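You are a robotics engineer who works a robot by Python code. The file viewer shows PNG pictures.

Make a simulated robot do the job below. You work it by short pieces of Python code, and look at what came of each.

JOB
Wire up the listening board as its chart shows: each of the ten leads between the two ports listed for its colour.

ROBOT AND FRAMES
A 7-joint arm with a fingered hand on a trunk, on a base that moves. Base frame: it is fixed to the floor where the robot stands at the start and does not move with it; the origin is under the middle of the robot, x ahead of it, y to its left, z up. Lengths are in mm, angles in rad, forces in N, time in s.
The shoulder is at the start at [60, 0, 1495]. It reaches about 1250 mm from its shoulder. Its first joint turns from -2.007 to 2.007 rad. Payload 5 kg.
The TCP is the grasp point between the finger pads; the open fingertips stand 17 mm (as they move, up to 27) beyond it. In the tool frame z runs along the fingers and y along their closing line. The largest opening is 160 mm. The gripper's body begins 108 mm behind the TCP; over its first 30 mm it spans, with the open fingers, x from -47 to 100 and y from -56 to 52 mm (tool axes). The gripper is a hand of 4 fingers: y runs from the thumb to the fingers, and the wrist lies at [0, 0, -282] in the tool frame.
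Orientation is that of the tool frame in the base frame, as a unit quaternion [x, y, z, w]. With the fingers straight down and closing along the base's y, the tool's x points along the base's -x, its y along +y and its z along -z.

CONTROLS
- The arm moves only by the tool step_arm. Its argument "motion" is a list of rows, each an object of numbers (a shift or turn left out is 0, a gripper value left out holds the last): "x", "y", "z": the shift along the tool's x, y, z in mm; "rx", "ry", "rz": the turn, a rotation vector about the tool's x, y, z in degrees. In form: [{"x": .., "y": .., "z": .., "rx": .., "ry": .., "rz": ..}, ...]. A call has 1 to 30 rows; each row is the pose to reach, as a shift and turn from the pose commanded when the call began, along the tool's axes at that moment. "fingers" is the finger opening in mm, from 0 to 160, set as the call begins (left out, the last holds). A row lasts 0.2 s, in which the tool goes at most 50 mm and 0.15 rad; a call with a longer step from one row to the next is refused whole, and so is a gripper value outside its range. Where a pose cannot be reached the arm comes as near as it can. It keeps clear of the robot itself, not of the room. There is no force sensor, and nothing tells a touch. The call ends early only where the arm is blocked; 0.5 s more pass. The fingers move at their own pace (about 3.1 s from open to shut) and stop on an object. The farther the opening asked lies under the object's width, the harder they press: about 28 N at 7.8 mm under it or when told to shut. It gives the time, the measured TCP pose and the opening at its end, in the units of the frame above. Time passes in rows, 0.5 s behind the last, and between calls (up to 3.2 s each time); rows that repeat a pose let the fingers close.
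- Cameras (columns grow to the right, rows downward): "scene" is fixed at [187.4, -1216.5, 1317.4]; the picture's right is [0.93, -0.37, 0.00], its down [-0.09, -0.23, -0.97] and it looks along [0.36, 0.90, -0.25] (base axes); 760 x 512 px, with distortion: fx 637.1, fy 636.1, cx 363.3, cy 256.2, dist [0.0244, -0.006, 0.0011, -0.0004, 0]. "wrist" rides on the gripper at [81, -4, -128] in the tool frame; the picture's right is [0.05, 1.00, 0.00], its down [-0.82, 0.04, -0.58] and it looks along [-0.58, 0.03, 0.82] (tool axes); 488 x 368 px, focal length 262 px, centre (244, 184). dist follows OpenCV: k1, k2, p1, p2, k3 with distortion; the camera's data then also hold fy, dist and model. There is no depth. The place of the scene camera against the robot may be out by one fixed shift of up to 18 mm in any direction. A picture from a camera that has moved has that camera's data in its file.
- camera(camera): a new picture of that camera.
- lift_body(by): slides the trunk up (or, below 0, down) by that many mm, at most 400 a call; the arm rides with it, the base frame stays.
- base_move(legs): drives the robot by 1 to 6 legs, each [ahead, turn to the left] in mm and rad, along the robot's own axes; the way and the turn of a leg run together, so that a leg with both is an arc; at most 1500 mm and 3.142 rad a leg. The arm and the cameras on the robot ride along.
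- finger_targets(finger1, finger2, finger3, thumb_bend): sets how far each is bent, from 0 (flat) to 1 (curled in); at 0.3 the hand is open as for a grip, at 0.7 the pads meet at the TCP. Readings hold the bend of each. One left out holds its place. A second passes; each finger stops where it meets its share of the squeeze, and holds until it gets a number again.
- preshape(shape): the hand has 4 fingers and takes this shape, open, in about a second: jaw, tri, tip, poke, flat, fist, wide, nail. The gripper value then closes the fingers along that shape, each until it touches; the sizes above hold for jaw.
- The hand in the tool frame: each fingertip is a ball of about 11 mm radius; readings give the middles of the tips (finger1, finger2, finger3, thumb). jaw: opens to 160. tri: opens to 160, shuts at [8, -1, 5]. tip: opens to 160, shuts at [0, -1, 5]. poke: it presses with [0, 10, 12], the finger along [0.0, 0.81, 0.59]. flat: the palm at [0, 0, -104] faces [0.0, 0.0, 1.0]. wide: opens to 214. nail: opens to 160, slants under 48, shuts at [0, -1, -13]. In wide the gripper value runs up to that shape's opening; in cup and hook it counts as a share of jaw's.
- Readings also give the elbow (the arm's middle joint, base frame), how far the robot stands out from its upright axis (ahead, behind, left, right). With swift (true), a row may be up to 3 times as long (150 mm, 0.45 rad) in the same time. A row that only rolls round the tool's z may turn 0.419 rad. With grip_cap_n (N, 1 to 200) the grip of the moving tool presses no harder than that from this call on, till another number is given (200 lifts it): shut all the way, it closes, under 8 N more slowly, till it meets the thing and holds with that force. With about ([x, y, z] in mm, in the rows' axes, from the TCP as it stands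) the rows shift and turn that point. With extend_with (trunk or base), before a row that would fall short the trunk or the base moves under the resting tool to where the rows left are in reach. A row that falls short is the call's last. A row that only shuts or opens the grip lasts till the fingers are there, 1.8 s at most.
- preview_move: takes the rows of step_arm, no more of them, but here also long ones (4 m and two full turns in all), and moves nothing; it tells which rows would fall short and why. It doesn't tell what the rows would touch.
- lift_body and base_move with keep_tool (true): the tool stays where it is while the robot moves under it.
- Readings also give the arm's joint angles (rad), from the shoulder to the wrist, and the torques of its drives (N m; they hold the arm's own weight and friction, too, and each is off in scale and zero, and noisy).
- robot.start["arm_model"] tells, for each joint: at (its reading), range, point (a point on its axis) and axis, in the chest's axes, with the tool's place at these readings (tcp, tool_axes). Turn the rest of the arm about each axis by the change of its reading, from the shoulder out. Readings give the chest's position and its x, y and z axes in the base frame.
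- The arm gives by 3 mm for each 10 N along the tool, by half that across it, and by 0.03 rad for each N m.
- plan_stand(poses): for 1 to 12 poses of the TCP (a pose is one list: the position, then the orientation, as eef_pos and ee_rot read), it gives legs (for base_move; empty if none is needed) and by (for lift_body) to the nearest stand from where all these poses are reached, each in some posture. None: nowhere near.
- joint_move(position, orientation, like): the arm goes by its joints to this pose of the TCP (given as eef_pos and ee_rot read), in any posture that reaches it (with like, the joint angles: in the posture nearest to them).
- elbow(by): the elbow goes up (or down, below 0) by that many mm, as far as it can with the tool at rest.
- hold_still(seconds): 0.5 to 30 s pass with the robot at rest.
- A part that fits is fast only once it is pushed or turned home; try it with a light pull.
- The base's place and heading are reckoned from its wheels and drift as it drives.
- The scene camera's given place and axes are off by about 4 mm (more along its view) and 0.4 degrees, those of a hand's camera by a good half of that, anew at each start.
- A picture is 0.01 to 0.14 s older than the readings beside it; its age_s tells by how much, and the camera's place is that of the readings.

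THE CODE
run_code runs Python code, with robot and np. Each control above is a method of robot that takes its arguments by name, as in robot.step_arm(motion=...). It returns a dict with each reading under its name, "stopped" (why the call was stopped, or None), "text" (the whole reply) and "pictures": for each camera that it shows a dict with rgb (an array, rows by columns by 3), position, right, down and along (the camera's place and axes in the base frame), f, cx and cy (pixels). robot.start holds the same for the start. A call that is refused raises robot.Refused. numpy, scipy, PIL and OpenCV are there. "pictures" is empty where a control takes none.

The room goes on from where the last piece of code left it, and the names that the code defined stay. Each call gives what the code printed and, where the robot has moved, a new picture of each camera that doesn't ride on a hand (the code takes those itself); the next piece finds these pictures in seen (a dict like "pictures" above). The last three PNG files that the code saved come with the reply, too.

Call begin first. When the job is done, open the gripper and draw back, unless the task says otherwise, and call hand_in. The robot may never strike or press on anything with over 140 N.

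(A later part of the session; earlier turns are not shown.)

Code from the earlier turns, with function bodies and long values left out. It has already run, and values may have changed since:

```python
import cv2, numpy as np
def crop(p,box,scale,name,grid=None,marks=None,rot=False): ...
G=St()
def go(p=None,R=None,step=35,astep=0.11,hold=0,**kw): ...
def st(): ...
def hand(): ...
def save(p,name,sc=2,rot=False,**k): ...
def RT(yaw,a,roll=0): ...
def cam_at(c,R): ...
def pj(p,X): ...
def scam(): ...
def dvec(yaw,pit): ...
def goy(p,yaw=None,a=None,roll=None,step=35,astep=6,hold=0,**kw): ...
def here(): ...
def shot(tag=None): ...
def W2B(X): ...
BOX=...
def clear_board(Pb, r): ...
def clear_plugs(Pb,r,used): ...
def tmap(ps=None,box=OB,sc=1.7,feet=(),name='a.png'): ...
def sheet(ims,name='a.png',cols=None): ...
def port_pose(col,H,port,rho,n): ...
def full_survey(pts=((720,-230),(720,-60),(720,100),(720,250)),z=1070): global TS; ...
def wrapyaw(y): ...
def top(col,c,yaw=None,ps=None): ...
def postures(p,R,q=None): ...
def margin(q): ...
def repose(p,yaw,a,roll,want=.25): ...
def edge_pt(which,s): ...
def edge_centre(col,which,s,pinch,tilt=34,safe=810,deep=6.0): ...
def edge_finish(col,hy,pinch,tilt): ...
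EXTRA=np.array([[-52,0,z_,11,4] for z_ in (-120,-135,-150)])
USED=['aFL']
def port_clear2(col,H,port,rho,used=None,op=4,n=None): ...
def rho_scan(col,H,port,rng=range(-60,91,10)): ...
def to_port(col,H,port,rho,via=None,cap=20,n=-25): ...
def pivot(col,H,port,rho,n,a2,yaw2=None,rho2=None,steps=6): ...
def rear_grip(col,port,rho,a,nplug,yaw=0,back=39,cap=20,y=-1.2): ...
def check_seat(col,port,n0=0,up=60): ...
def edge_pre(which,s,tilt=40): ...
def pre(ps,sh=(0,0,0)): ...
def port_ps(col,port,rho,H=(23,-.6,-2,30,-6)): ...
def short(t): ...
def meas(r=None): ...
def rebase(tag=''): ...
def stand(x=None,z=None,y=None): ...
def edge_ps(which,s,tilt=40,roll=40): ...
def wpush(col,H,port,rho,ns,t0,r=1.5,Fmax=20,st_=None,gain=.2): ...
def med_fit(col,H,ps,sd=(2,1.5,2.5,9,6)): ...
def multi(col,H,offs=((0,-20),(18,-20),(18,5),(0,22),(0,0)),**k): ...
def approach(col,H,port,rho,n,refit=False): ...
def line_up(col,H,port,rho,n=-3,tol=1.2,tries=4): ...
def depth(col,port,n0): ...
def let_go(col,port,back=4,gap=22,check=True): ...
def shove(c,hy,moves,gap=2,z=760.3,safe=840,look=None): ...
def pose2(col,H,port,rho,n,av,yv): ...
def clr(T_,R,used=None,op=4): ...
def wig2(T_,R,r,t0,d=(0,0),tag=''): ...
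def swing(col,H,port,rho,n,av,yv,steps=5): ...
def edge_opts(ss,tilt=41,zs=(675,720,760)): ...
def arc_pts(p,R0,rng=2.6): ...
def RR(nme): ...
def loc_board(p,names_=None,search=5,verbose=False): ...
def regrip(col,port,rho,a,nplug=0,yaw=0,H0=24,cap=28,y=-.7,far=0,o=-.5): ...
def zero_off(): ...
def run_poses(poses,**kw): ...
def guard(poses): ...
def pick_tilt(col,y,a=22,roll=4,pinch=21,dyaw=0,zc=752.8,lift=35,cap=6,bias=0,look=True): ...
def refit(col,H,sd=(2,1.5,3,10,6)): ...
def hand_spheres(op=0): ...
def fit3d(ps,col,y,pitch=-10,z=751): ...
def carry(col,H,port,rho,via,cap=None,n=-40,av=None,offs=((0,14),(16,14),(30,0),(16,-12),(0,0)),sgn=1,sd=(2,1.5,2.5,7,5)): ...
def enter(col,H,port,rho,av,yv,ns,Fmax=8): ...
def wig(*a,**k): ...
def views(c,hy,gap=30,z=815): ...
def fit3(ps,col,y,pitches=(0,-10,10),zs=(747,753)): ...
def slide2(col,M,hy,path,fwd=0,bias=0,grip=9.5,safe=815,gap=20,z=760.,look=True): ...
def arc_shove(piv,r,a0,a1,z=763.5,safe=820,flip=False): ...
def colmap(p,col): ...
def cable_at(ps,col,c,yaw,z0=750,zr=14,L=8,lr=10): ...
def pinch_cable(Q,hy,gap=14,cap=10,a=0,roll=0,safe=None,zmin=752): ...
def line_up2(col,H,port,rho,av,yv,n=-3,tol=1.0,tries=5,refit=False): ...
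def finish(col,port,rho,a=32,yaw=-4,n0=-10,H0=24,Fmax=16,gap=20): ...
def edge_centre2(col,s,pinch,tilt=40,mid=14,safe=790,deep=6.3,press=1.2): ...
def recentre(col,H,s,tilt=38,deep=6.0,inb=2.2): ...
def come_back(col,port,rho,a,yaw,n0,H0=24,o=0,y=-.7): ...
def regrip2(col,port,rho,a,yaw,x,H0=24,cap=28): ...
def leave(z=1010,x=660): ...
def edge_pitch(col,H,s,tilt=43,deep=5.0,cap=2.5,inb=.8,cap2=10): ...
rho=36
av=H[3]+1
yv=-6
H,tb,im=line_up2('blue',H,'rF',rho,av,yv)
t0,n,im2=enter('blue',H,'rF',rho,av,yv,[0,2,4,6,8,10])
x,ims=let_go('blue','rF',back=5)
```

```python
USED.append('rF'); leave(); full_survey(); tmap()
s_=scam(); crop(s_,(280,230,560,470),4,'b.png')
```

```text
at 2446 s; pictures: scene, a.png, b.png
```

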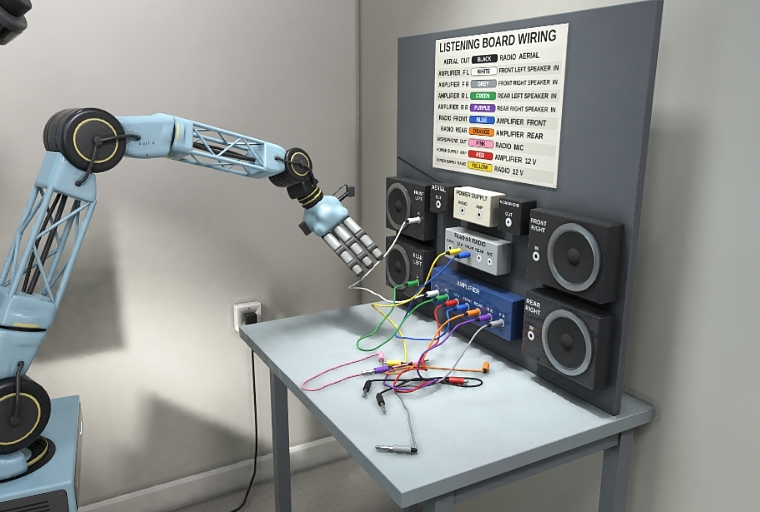

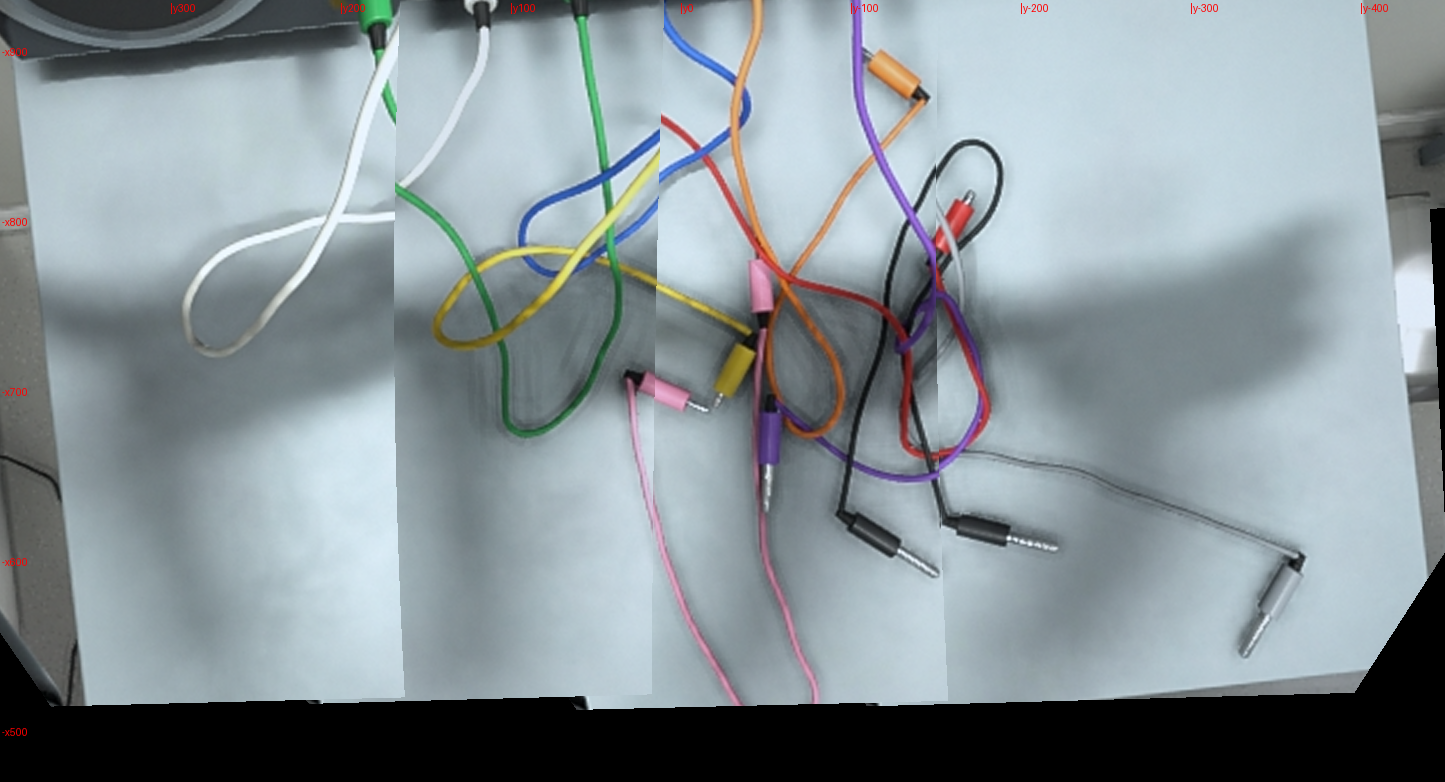

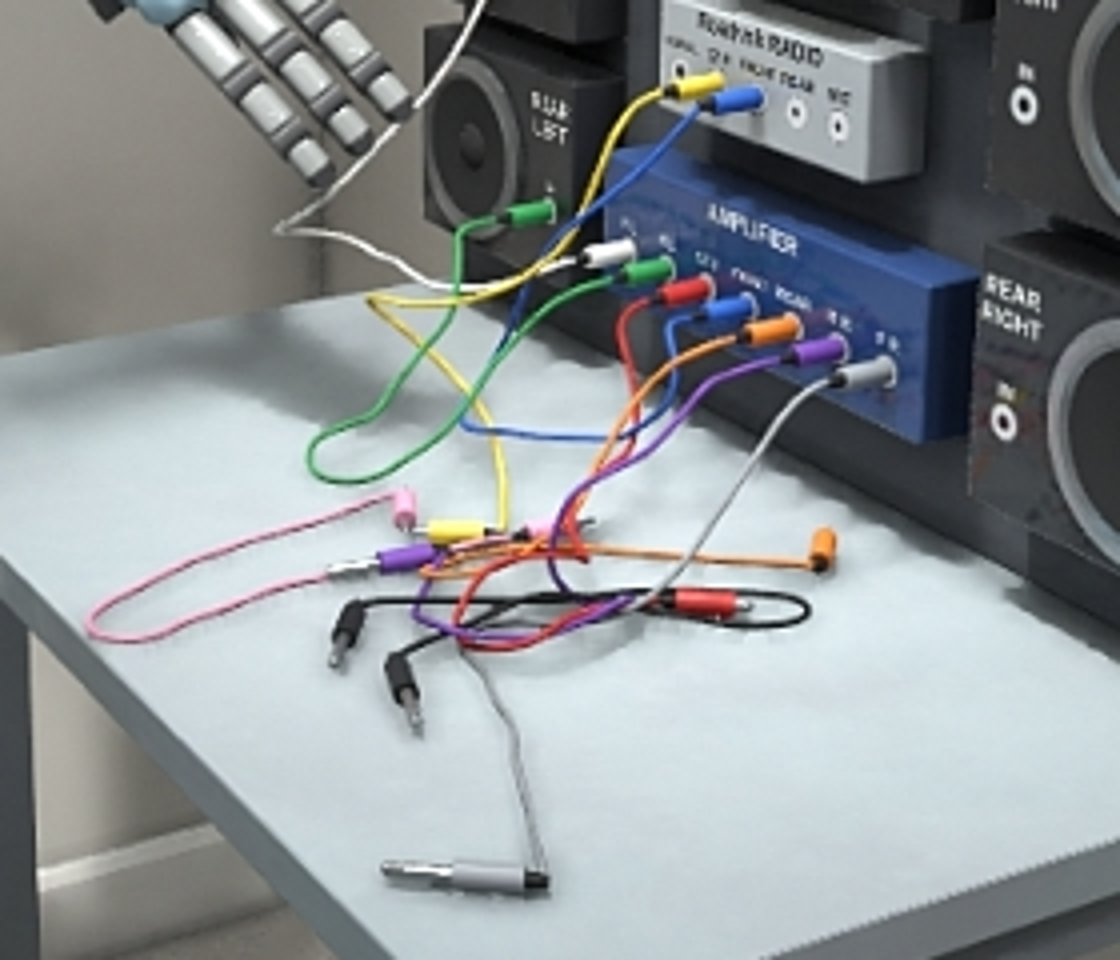

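```python
R=RT(-180,-35); V=[]
for c in ((735,-70,930),(735,-150,930)):
    goy(cam_at(list(c),R),-180,-35,0,hold=2); V.append(shot())
st(); print(here())
sheet([crop(v,(94,40,394,330),3.1,None) for v in V])
```

```text
t 2449.4 pos [ 741.  -153.   778.6] err [-0.28 -0.5  -0.01] rerr(deg) [ 0.18  0.09 -0.18] gap 212.9 q [0.365, 0.4, 0.161, 1.747, 0.188, 0.412, 1.189]
[ 741.53 -153.5   778.64]
at 2449 s; pictures: scene, a.png
```

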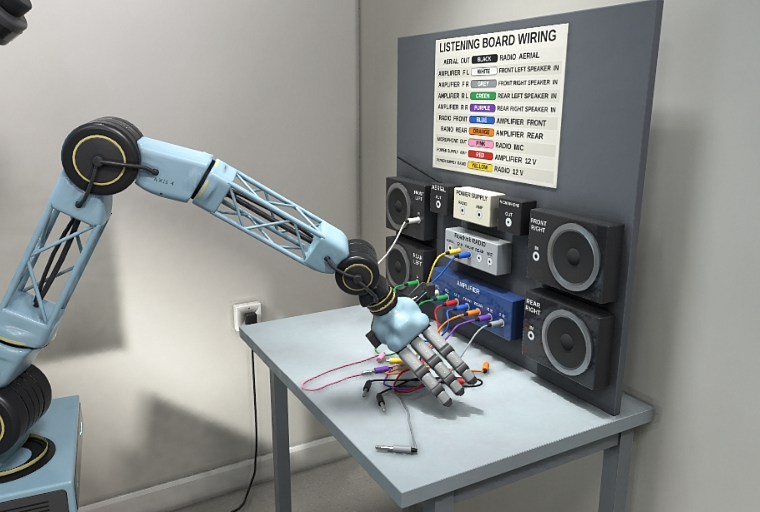

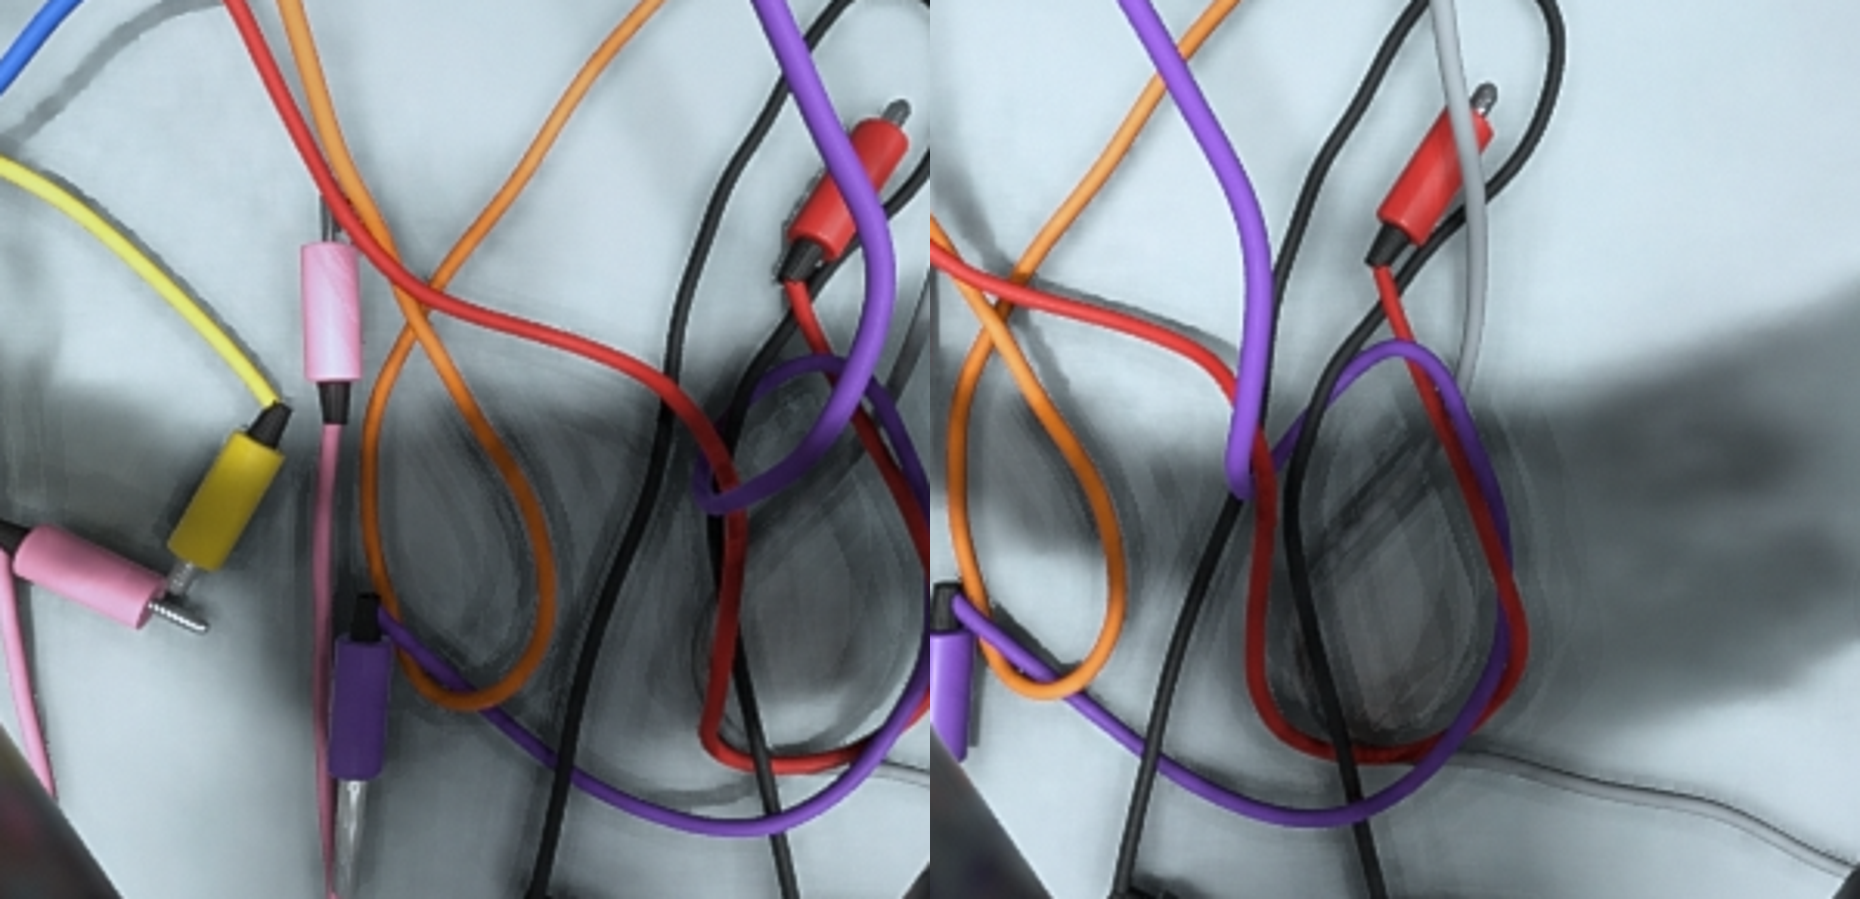

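```python
goy([720,-150,900],step=15); 
O2=top('orange',(885,-122),52)
G.mode='nail'
for hy in (20,30,40,52,65):
    row=[]
    for a in (0,15,25,35):
        R=RT(hy,a,4); T_=np.r_[O2[:2]-dvec(O2[2],0)[:2]*5,752.8]-R.apply([0,-1.5,-13])
        S=np.vstack([hand_spheres(0),hand_spheres(5),EXTRA]); Pw=T_+R.apply(S[:,:3]); Pb=W2B(Pw); Pb[:,2]=np.maximum(Pb[:,2],-103+S[:,3]+4)
        cb=clear_board(Pb,S[:,3]); cp=clear_plugs(Pb,S[:,3],USED); ht=(Pw[:,2]-S[:,3]-740)[S[:,4]>1].min()
        row.append((a,round(cb.min()),int(S[cb.argmin(),4]),round(cp.min()),int(S[cp.argmin(),4]),round(ht)))
    print(hy,row)
print(BOX if 'BOX' in globals() else '')
```

```text
orange [ 884.83 -125.37   51.73] 1.23
20 [(0, -21, 4, -11, 3, 15), (15, 4, 1, -11, 3, 7), (25, 4, 1, -9, 3, 2), (35, 4, 2, -6, 3, -3)]
30 [(0, -21, 6, -11, 3, 15), (15, 4, 1, -11, 3, 7), (25, 4, 1, -8, 3, 2), (35, 4, 2, -3, 3, -3)]
40 [(0, -24, 4, -11, 3, 15), (15, 0, 0, -10, 3, 7), (25, 4, 1, -6, 3, 2), (35, 4, 2, 1, 3, -3)]
52 [(0, -27, 4, -11, 3, 15), (15, -5, 4, -8, 3, 7), (25, -3, 0, 0, 4, 2), (35, 2, 0, -2, 3, -3)]
65 [(0, -29, 4, -11, 3, 15), (15, -11, 4, -3, 1, 7), (25, -1, 0, -5, 3, 2), (35, -5, 0, -1, 3, -3)]
[(90, 160, 198, 266), (-65, 65, 198, 266), (-160, -90, 198, 266), (-95, 95, 98, 168), (-150, 150, -31, 57), (186, 374, 117, 256), (186, 374, -47, 92), (-374, -186, 117, 256), (-374, -186, -47, 92)]
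at 2452 s; pictures: scene
```

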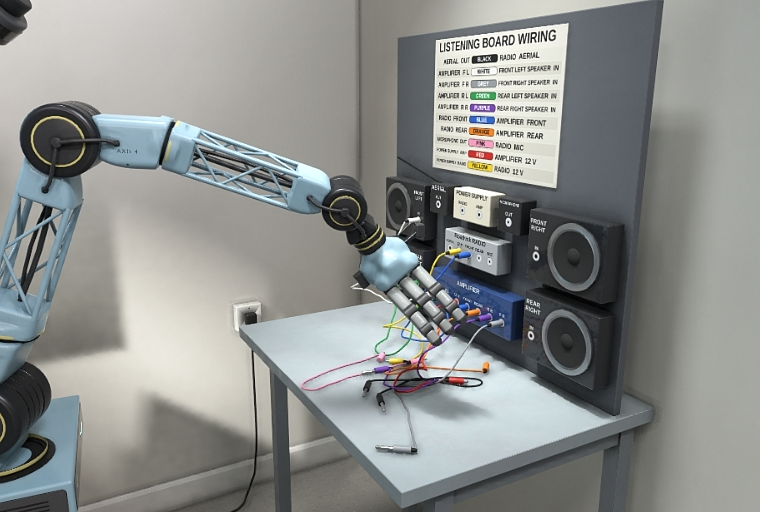

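```python
def trace(ps,col,pts,**k):
    out=[]
    for c,yw in pts: out.append(cable_at(ps,col,c,yw,**k))
    return out
print('orange')
_=trace(V,'orange',[((800,-38),160+20),((770,-52),205),((745,-68),210),((725,-82),205),((705,-90),185),((688,-88),160),((678,-78),110),((690,-57),10),((720,-53),0),((790,-80),-35)],z0=760,zr=24,L=5,lr=8)
print('red'); _=trace(V,'red',[((790,-35),210),((755,-85),255),((740,-120),220),((700,-130),180)],z0=760,zr=24,L=5,lr=8)
print('purple'); _=trace(V,'purple',[((680,-75),225),((655,-110),250),((660,-160),320),((700,-175),0)],z0=752,zr=14,L=5,lr=8)
```

```text
orange
cable [800.  -44.3 791.9] yaw 207.6 pitch -7.3 score 0.99
cable [773.3 -59.1 769.8] yaw 227.4 pitch 0.3 score 0.84
cable [747.6 -72.5 756.9] yaw 212.1 pitch -0.6 score 0.99
cable [727.2 -86.7 757.6] yaw 211.3 pitch 0.0 score 0.99
cable [705.3 -93.5 754.5] yaw 186.3 pitch -1.3 score 0.99
cable [687.3 -90.  751. ] yaw 148.5 pitch -2.8 score 0.98
cable [676.1 -78.7 741.4] yaw 107.2 pitch -6.9 score 0.96
cable [691.  -62.7 747.6] yaw 6.4 pitch -8.1 score 0.52
cable [720.  -53.7 743.9] yaw 2.3 pitch -0.1 score 0.99
cable [790.4 -79.4 740.2] yaw -35.7 pitch -0.4 score 0.98
red
cable [793.5 -41.1 745.5] yaw 207.2 pitch 0.7 score 0.55
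cable [758.7 -86.  772.6] yaw 257.7 pitch -0.2 score 0.98
cable [ 740.8 -121.   771.7] yaw 213.7 pitch 0.7 score 0.75
cable [ 700.  -126.4  773.9] yaw 177.6 pitch -0.4 score 1.0
purple
cable [681.  -76.  745.7] yaw 242.7 pitch 0.1 score 0.8
cable [ 659.  -111.4  751.7] yaw 246.1 pitch 0.6 score 0.99
cable [ 661.7 -158.   754.2] yaw 308.7 pitch 0.6 score 0.98
cable [ 700.  -174.9  760.9] yaw 3.2 pitch 0.8 score 0.79
at 2452 s; pictures: none, as the robot has not moved
```

```python
G.mode='nail'
for col,port in (('purple','sRR'),('grey','sFR'),('black','rAer'),('black','aer'),('yellow','psR'),('red','psA'),('pink','mic')):
    for a,yv in ((8,0),(20,0)):
        Hh=[22,-1.5,7,a,yv]; n={'purple':17,'grey':17,'black':17,'pink':7}.get(col,5)
        print(port,a,[(r,)+clr(*port_pose(col,Hh,port,r,n)) for r in (-40,-20,0,20,40)])
goy([660,-122,900],-98,0,0)
ps=views((655,-122),-98,z=850)
Q,yw,pt=cable_at(ps,'purple',(655,-122),262,z0=752,zr=10,L=7,lr=6)
sheet([save(p,None,1.25,rot=True,marks=pj(p,Q)) for p in ps])
```

```text
sRR 8 [(-40, -3.6, 3, -11.2), (-20, -6.2, 3, -1.6), (0, -13.3, 4, -4.7), (20, -11.2, 4, 39.3), (40, -9.1, 4, 56.6)]
sRR 20 [(-40, 4.4, 3, -6.7), (-20, -2.9, 3, -7.3), (0, -2.9, 3, -9.7), (20, 0.2, 3, 33.2), (40, 10.1, 3, 56.5)]
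sFR 8 [(-40, -13.2, 4, 77.5), (-20, -6.1, 3, 70.2), (0, -6.1, 3, 83.1), (20, -6.1, 3, 117.2), (40, -6.9, 4, 160.5)]
sFR 20 [(-40, -1.4, 3, 72.4), (-20, -2.9, 3, 69.2), (0, -0.6, 3, 80.1), (20, -2.9, 3, 111.6), (40, -2.9, 3, 154.3)]
rAer 8 [(-40, -13.2, 4, 12.9), (-20, -13.2, 4, 3.3), (0, -5.4, 3, -6.7), (20, -13.2, 4, -12.5), (40, -13.2, 4, -10.2)]
rAer 20 [(-40, -1.8, 3, 12.9), (-20, -0.6, 3, 3.3), (0, -2.8, 3, -6.4), (20, -2.7, 3, -12.5), (40, -2.8, 3, -11.5)]
aer 8 [(-40, -6.2, 3, 0.3), (-20, -8.6, 3, 26.1), (0, -6.2, 3, 58.2), (20, 10.9, 3, 73.4), (40, 14.9, 4, 65.4)]
aer 20 [(-40, -2.9, 3, -5.2), (-20, -6.1, 3, 21.5), (0, -2.9, 3, 54.1), (20, 16.8, 3, 73.3), (40, 20.7, 0, 65.3)]
psR 8 [(-40, -11.5, 3, 58.0), (-20, -14.1, 3, 43.6), (0, -14.1, 3, 65.7), (20, 0.4, 3, 73.4), (40, 11.2, 4, 57.8)]
psR 20 [(-40, -1.1, 3, 54.2), (-20, -9.9, 3, 44.1), (0, -10.8, 3, 61.2), (20, 6.0, 3, 72.8), (40, 12.6, 0, 57.5)]
psA 8 [(-40, -12.9, 3, 26.6), (-20, -10.4, 3, 67.0), (0, -12.9, 3, 85.8), (20, 1.6, 3, 89.7), (40, 10.3, 4, 82.9)]
psA 20 [(-40, -10.9, 3, 21.0), (-20, -10.0, 3, 61.4), (0, -10.9, 3, 85.8), (20, 7.6, 3, 89.7), (40, 12.7, 0, 82.8)]
mic 8 [(-40, -10.6, 3, 14.8), (-20, -11.8, 3, 44.9), (0, -11.8, 3, 88.6), (20, 0.5, 3, 131.3), (40, 14.0, 0, 143.7)]
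mic 20 [(-40, -8.5, 3, 16.6), (-20, -7.8, 3, 39.3), (0, -8.5, 3, 82.4), (20, 6.2, 3, 125.3), (40, 15.1, 0, 143.8)]
cable [ 651.5 -121.5  746.1] yaw 261.1 pitch 4.3 score 0.92
at 2465 s; pictures: scene, a.png
```

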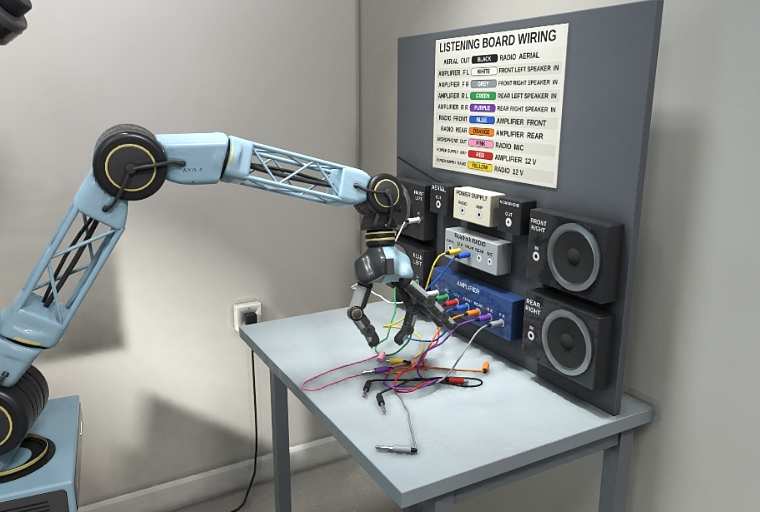

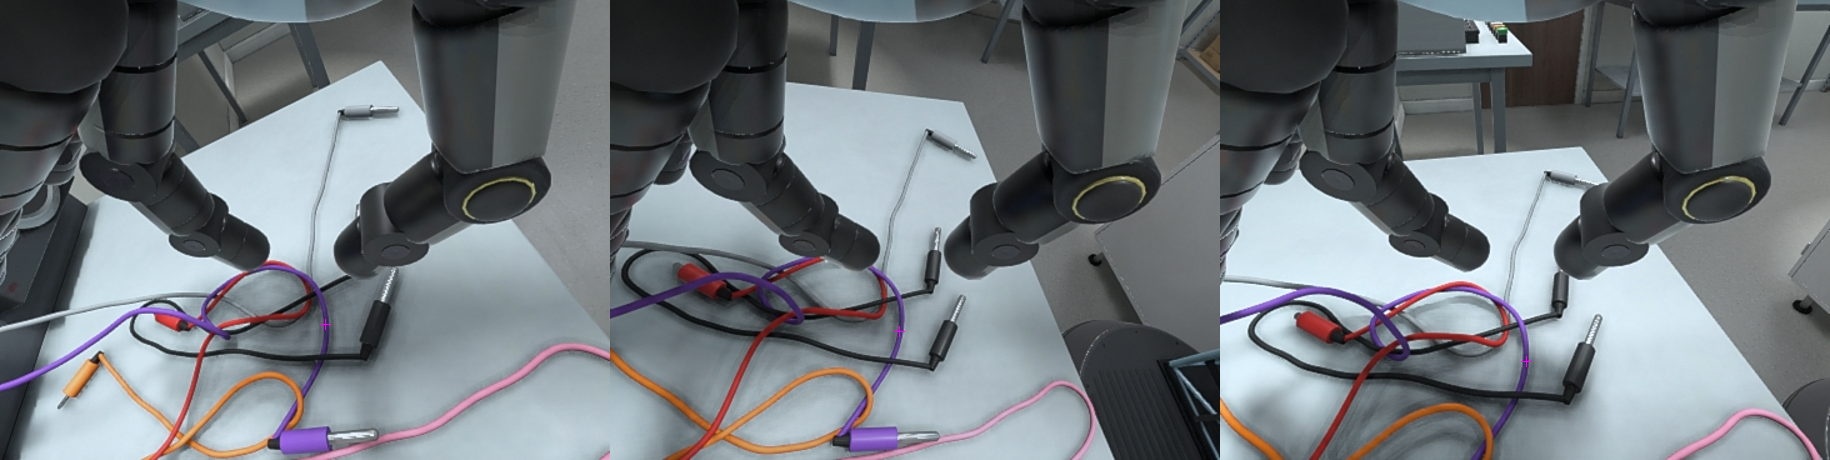

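```python
allp=ps+V
print('purple'); tp_=trace(allp,'purple',[((651,-122),261),((651,-135),275),((654,-147),295),((662,-158),312),((673,-168),325),((686,-174),345),((700,-176),3),((720,-172),15),((740,-162),30)],z0=755,zr=16,L=4,lr=6)
print('red'); tr_=trace(allp,'red',[((680,-127),180),((667,-135),240),((665,-148),280),((672,-165),310),((688,-177),345),((705,-175),15)],z0=760,zr=20,L=4,lr=6)
sheet([crop(ps[0],(130,180,330,330),4.5,None,rot=True,marks=pj(ps[0],np.array([q[0] for q in tp_]))) if False else crop(p,(150,20,400,200),3.6,None,rot=True,marks=pj(p,np.array([q[0] for q in tp_+tr_]))) for p in (ps[0],ps[2])])
```

```text
purple
cable [ 651.5 -122.1  744.8] yaw 257.0 pitch 2.4 score 0.92
cable [ 650.7 -135.   748. ] yaw 270.5 pitch 2.3 score 0.94
cable [ 653.  -147.5  750.1] yaw 288.7 pitch -0.0 score 0.96
cable [ 660.3 -159.5  751.8] yaw 310.3 pitch 1.0 score 0.91
cable [ 672.9 -168.2  755.8] yaw 329.8 pitch 1.4 score 0.92
cable [ 686.  -174.   757.7] yaw 333.2 pitch -1.0 score 0.76
cable [ 700.  -175.4  759.9] yaw 1.8 pitch 1.3 score 0.63
cable [ 720.6 -174.3  762.2] yaw 19.0 pitch -0.1 score 0.57
cable [ 742.  -165.4  759.3] yaw 28.9 pitch -0.5 score 0.9
red
cable [ 680.  -127.8  764. ] yaw 180.8 pitch -16.2 score 0.94
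cable [ 667.8 -135.5  747.9] yaw 230.4 pitch -14.0 score 0.9
cable [ 663.1 -148.3  742.4] yaw 264.6 pitch 5.0 score 0.79
cable [ 665.7 -170.3  737. ] yaw 291.4 pitch -4.1 score 0.5
cable [ 687.5 -178.8  758.2] yaw 339.3 pitch 0.6 score 0.65
cable [ 705.3 -176.2  763.2] yaw 22.0 pitch -0.5 score 0.63
at 2465 s; pictures: a.png
```

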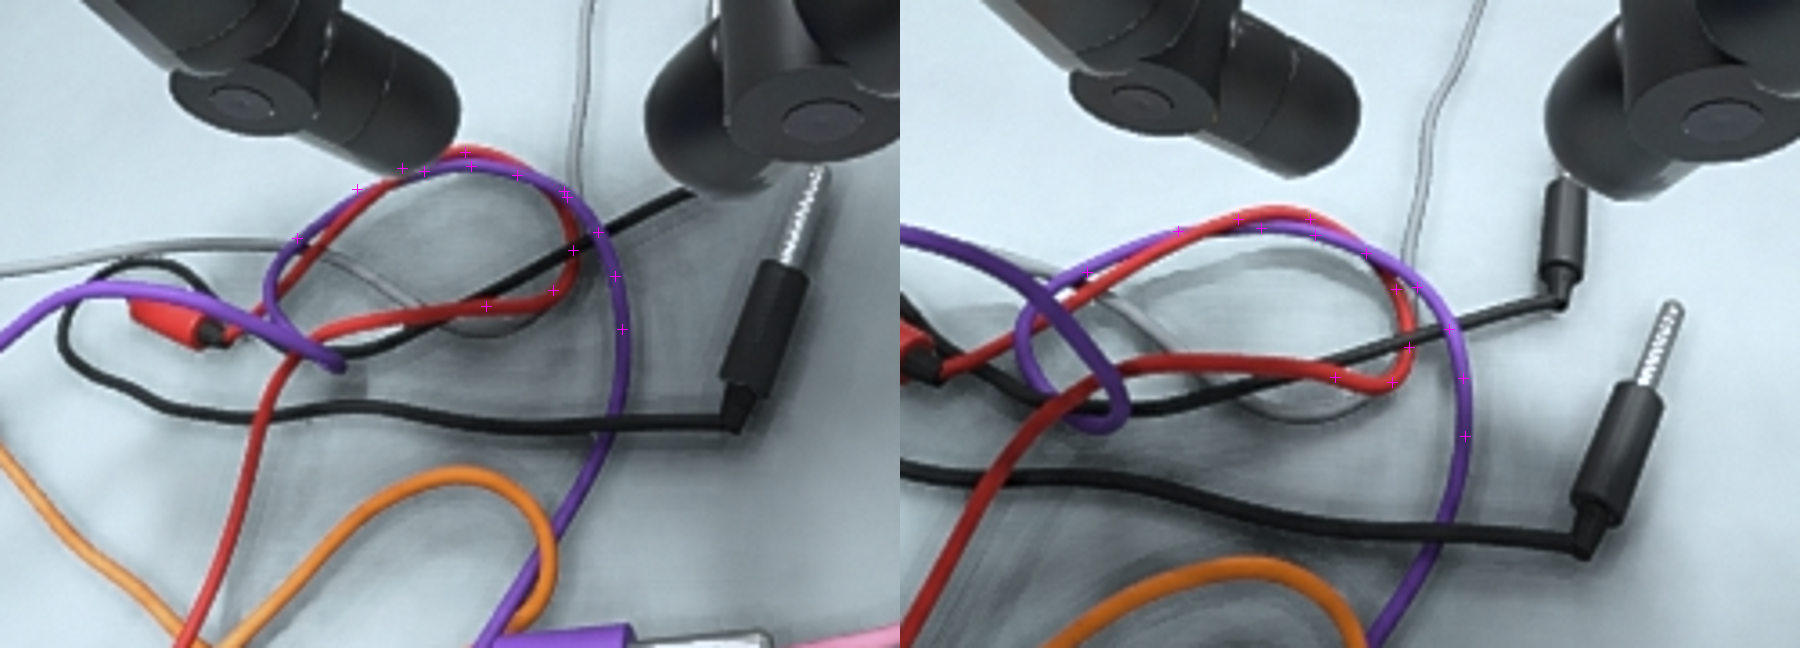

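```python
ims=pinch_cable((667.5,-164.5,757.0),-38,gap=13,cap=8,roll=10,safe=70)
go(G.p+[0,0,25],step=8,hold=1); p=shot(); s_=scam()
sheet(ims+[save(p,None,1.15,rot=True),crop(s_,(330,320,510,440),3.5,None)],cols=4)
```

```text
down [ 0.26 -0.48  0.78]
tip gap 0.0 bend [0.15, 0.71, 0.17, 0.7] tips [[30.2, 108.4, -1.8], [0.0, 6.8, 7.7], [-29.7, 108.5, -2.7], [-0.2, -13.7, 4.2]]
at 2483 s; pictures: scene, a.png
```

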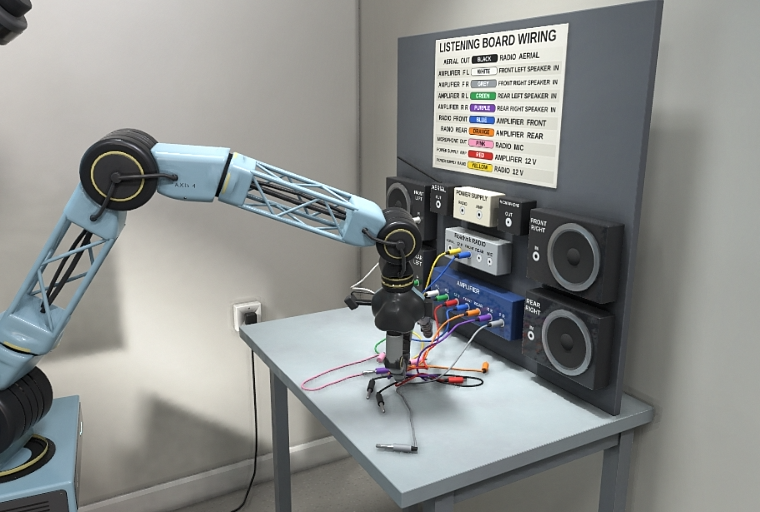

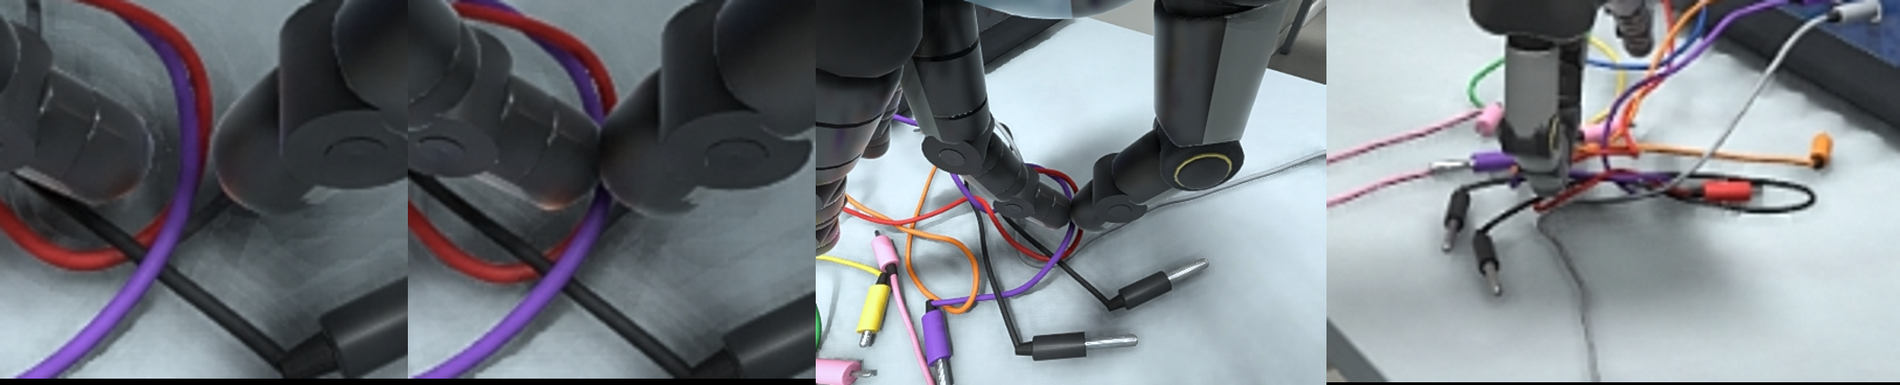

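```python
go(G.p+[0,0,25],step=12)
ps=views((667,-164),-38,z=820)
r=trace(ps,'purple',[((654,-148),290),((661,-159),310),((668,-165),322),((676,-170),332),((686,-174),345)],z0=753,zr=12,L=4,lr=6)
r2=trace(ps,'red',[((666,-158),290),((672,-168),315),((682,-175),335)],z0=750,zr=12,L=4,lr=6)
sheet([crop(p,(150,60,350,220),3.1,None,rot=True,marks=pj(p,np.array([q[0] for q in r]))) for p in ps])
```

```text
cable [ 656.9 -146.9  753.8] yaw 269.0 pitch -0.1 score 0.99
cable [ 658.5 -161.1  755.1] yaw 285.7 pitch 1.0 score 0.97
cable [ 663.  -171.5  754.7] yaw 300.7 pitch -0.3 score 0.97
cable [ 671.3 -178.8  754.4] yaw 336.5 pitch -0.1 score 0.95
cable [ 683.6 -182.9  753.9] yaw 344.1 pitch -0.1 score 0.91
cable [ 664.2 -158.7  748.5] yaw 276.4 pitch -3.9 score 0.6
cable [ 668.5 -171.5  751.5] yaw 303.7 pitch -2.2 score 0.59
cable [ 678.2 -183.1  733.4] yaw 374.3 pitch -3.0 score 0.39
at 2495 s; pictures: scene, a.png
```

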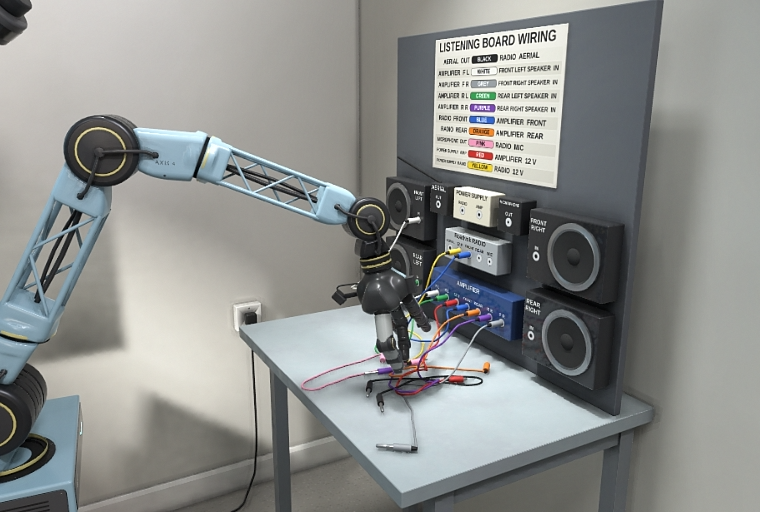

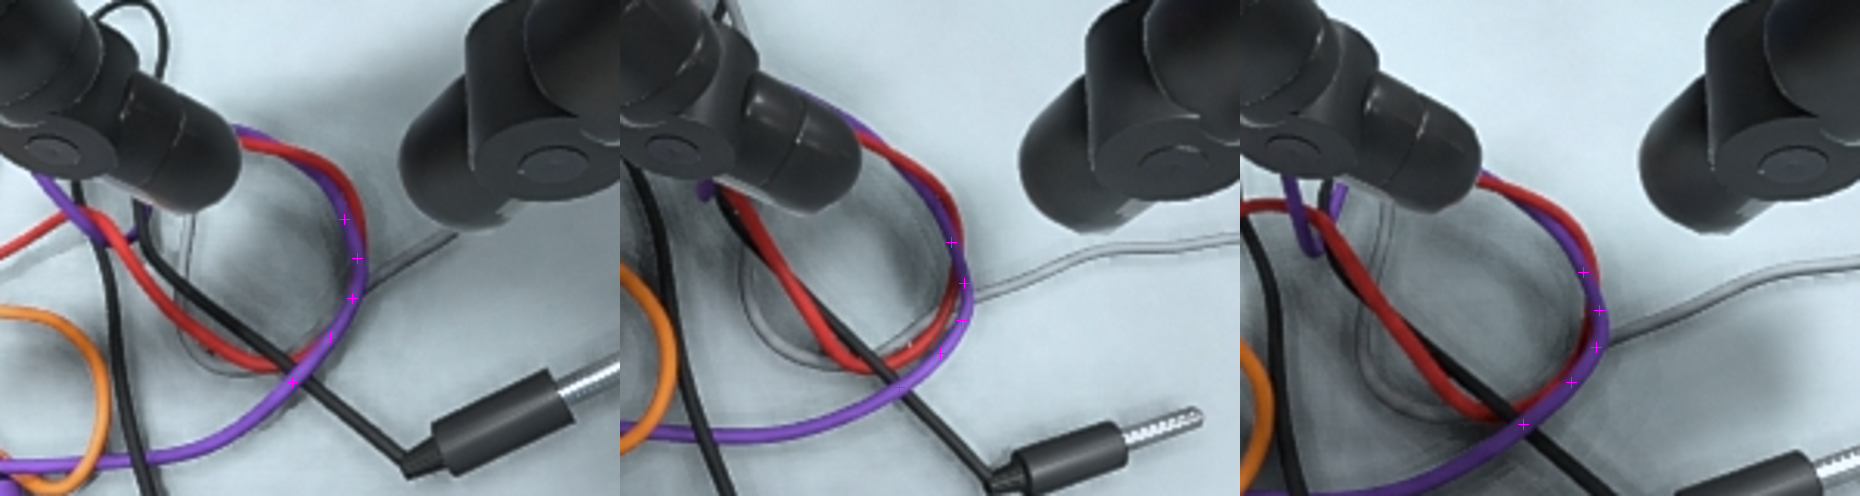

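```python
ims=pinch_cable((659.5,-161.5,753.0),-72,gap=12,cap=12,roll=5,safe=55)
go(G.p+[0,0,20],step=8,hold=1); p=shot(); s_=scam()
sheet(ims+[save(p,None,1.15,rot=True),crop(s_,(330,320,510,440),3.5,None)],cols=4)
```

```text
down [ 0.42 -0.92  2.52]
tip gap 0.4 bend [0.13, 0.7, 0.13, 0.7] tips [[30.2, 112.1, -4.1], [0.0, 11.1, 6.8], [-29.4, 109.8, -2.0], [0.0, -13.6, 4.6]]
at 2508 s; pictures: scene, a.png
```

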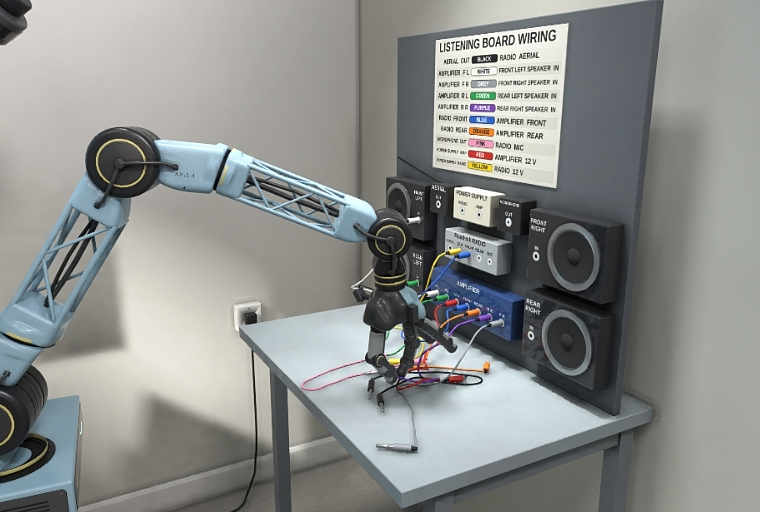

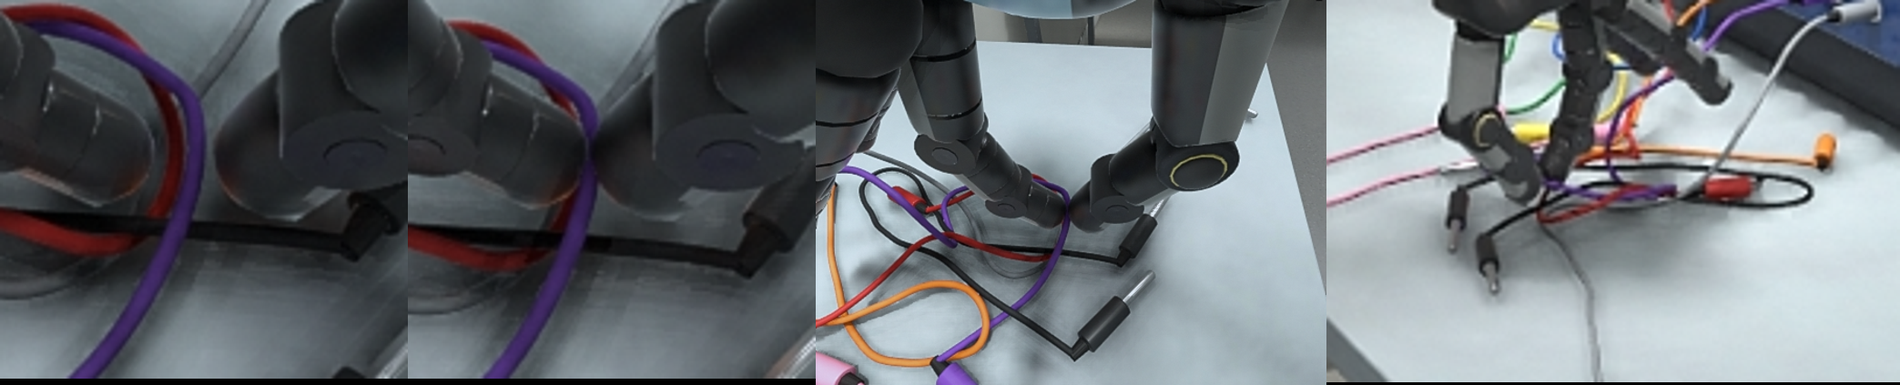

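```python
ims=[]
for P in ([660,-165,830],[660,-170,880],[660,-175,925]):
    goy(P,step=8,hold=2); ims+= [save(shot(),None,1.1,rot=True),crop(scam(),(320,280,510,440),2.53,None)]
sheet([ims[i] for i in (0,2,4,1,3,5)],cols=3); hand()
```

```text
fingers gap 128.8 bend [0.0, 0.7, 0.01, 0.7] tips [[30.1, 125.4, -16.3], [0.0, 11.1, 6.8], [-29.9, 125.6, -16.0], [0.0, -13.6, 4.6]]
at 2513 s; pictures: scene, a.png
```

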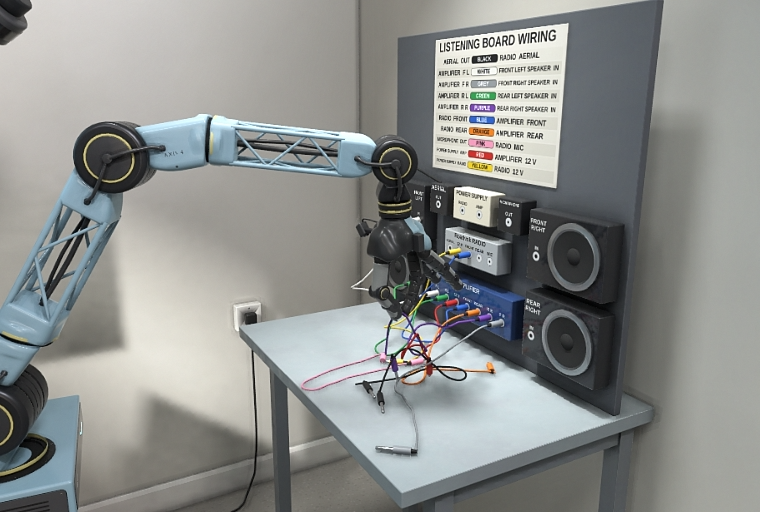

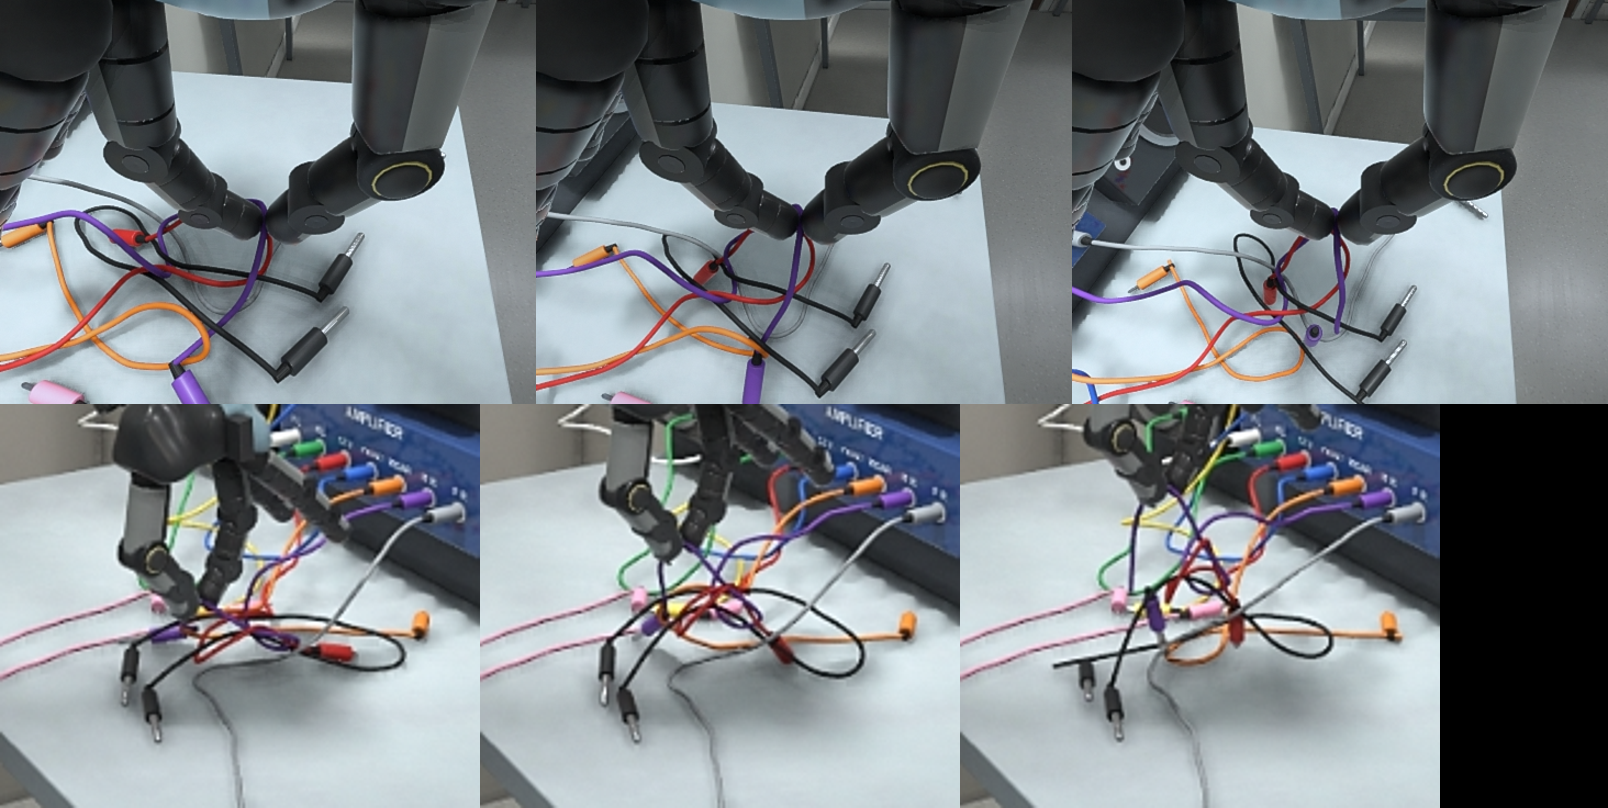

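```python
ims=[]
for P in ([660,-175,945],[650,-215,945],[640,-255,935]):
    goy(P,step=8,hold=5); ims+= [save(shot(),None,1.1,rot=True),crop(scam(),(320,270,520,460),2.68,None)]
sheet([ims[i] for i in (0,2,4,1,3,5)],cols=3); hand()
```

```text
fingers gap 128.8 bend [0.0, 0.7, 0.01, 0.7] tips [[30.1, 125.4, -16.3], [0.0, 11.1, 6.8], [-29.9, 125.6, -16.0], [0.0, -13.6, 4.6]]
at 2522 s; pictures: scene, a.png
```

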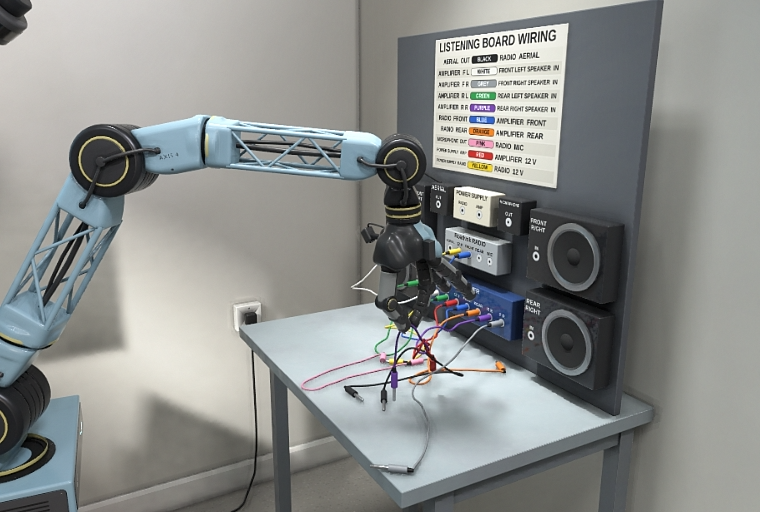

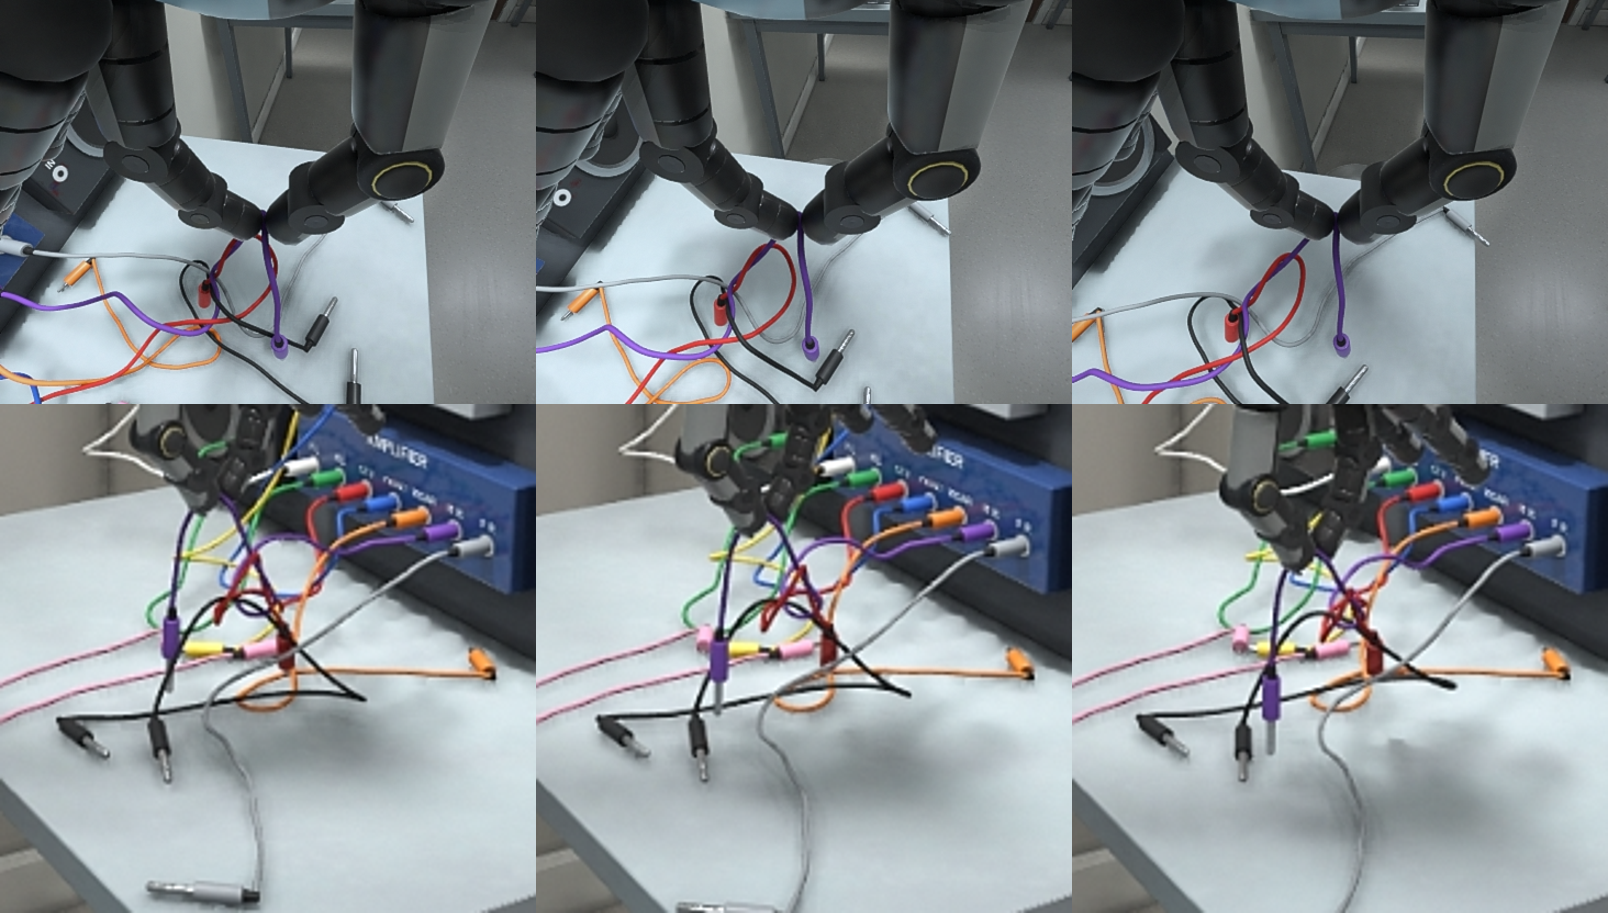

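```python
go(hold=8); s_=scam(); p=shot()
sheet([crop(s_,(300,280,540,500),3.8,None),save(p,None,2,rot=True)])
```

```text
at 2526 s; pictures: scene, a.png
```

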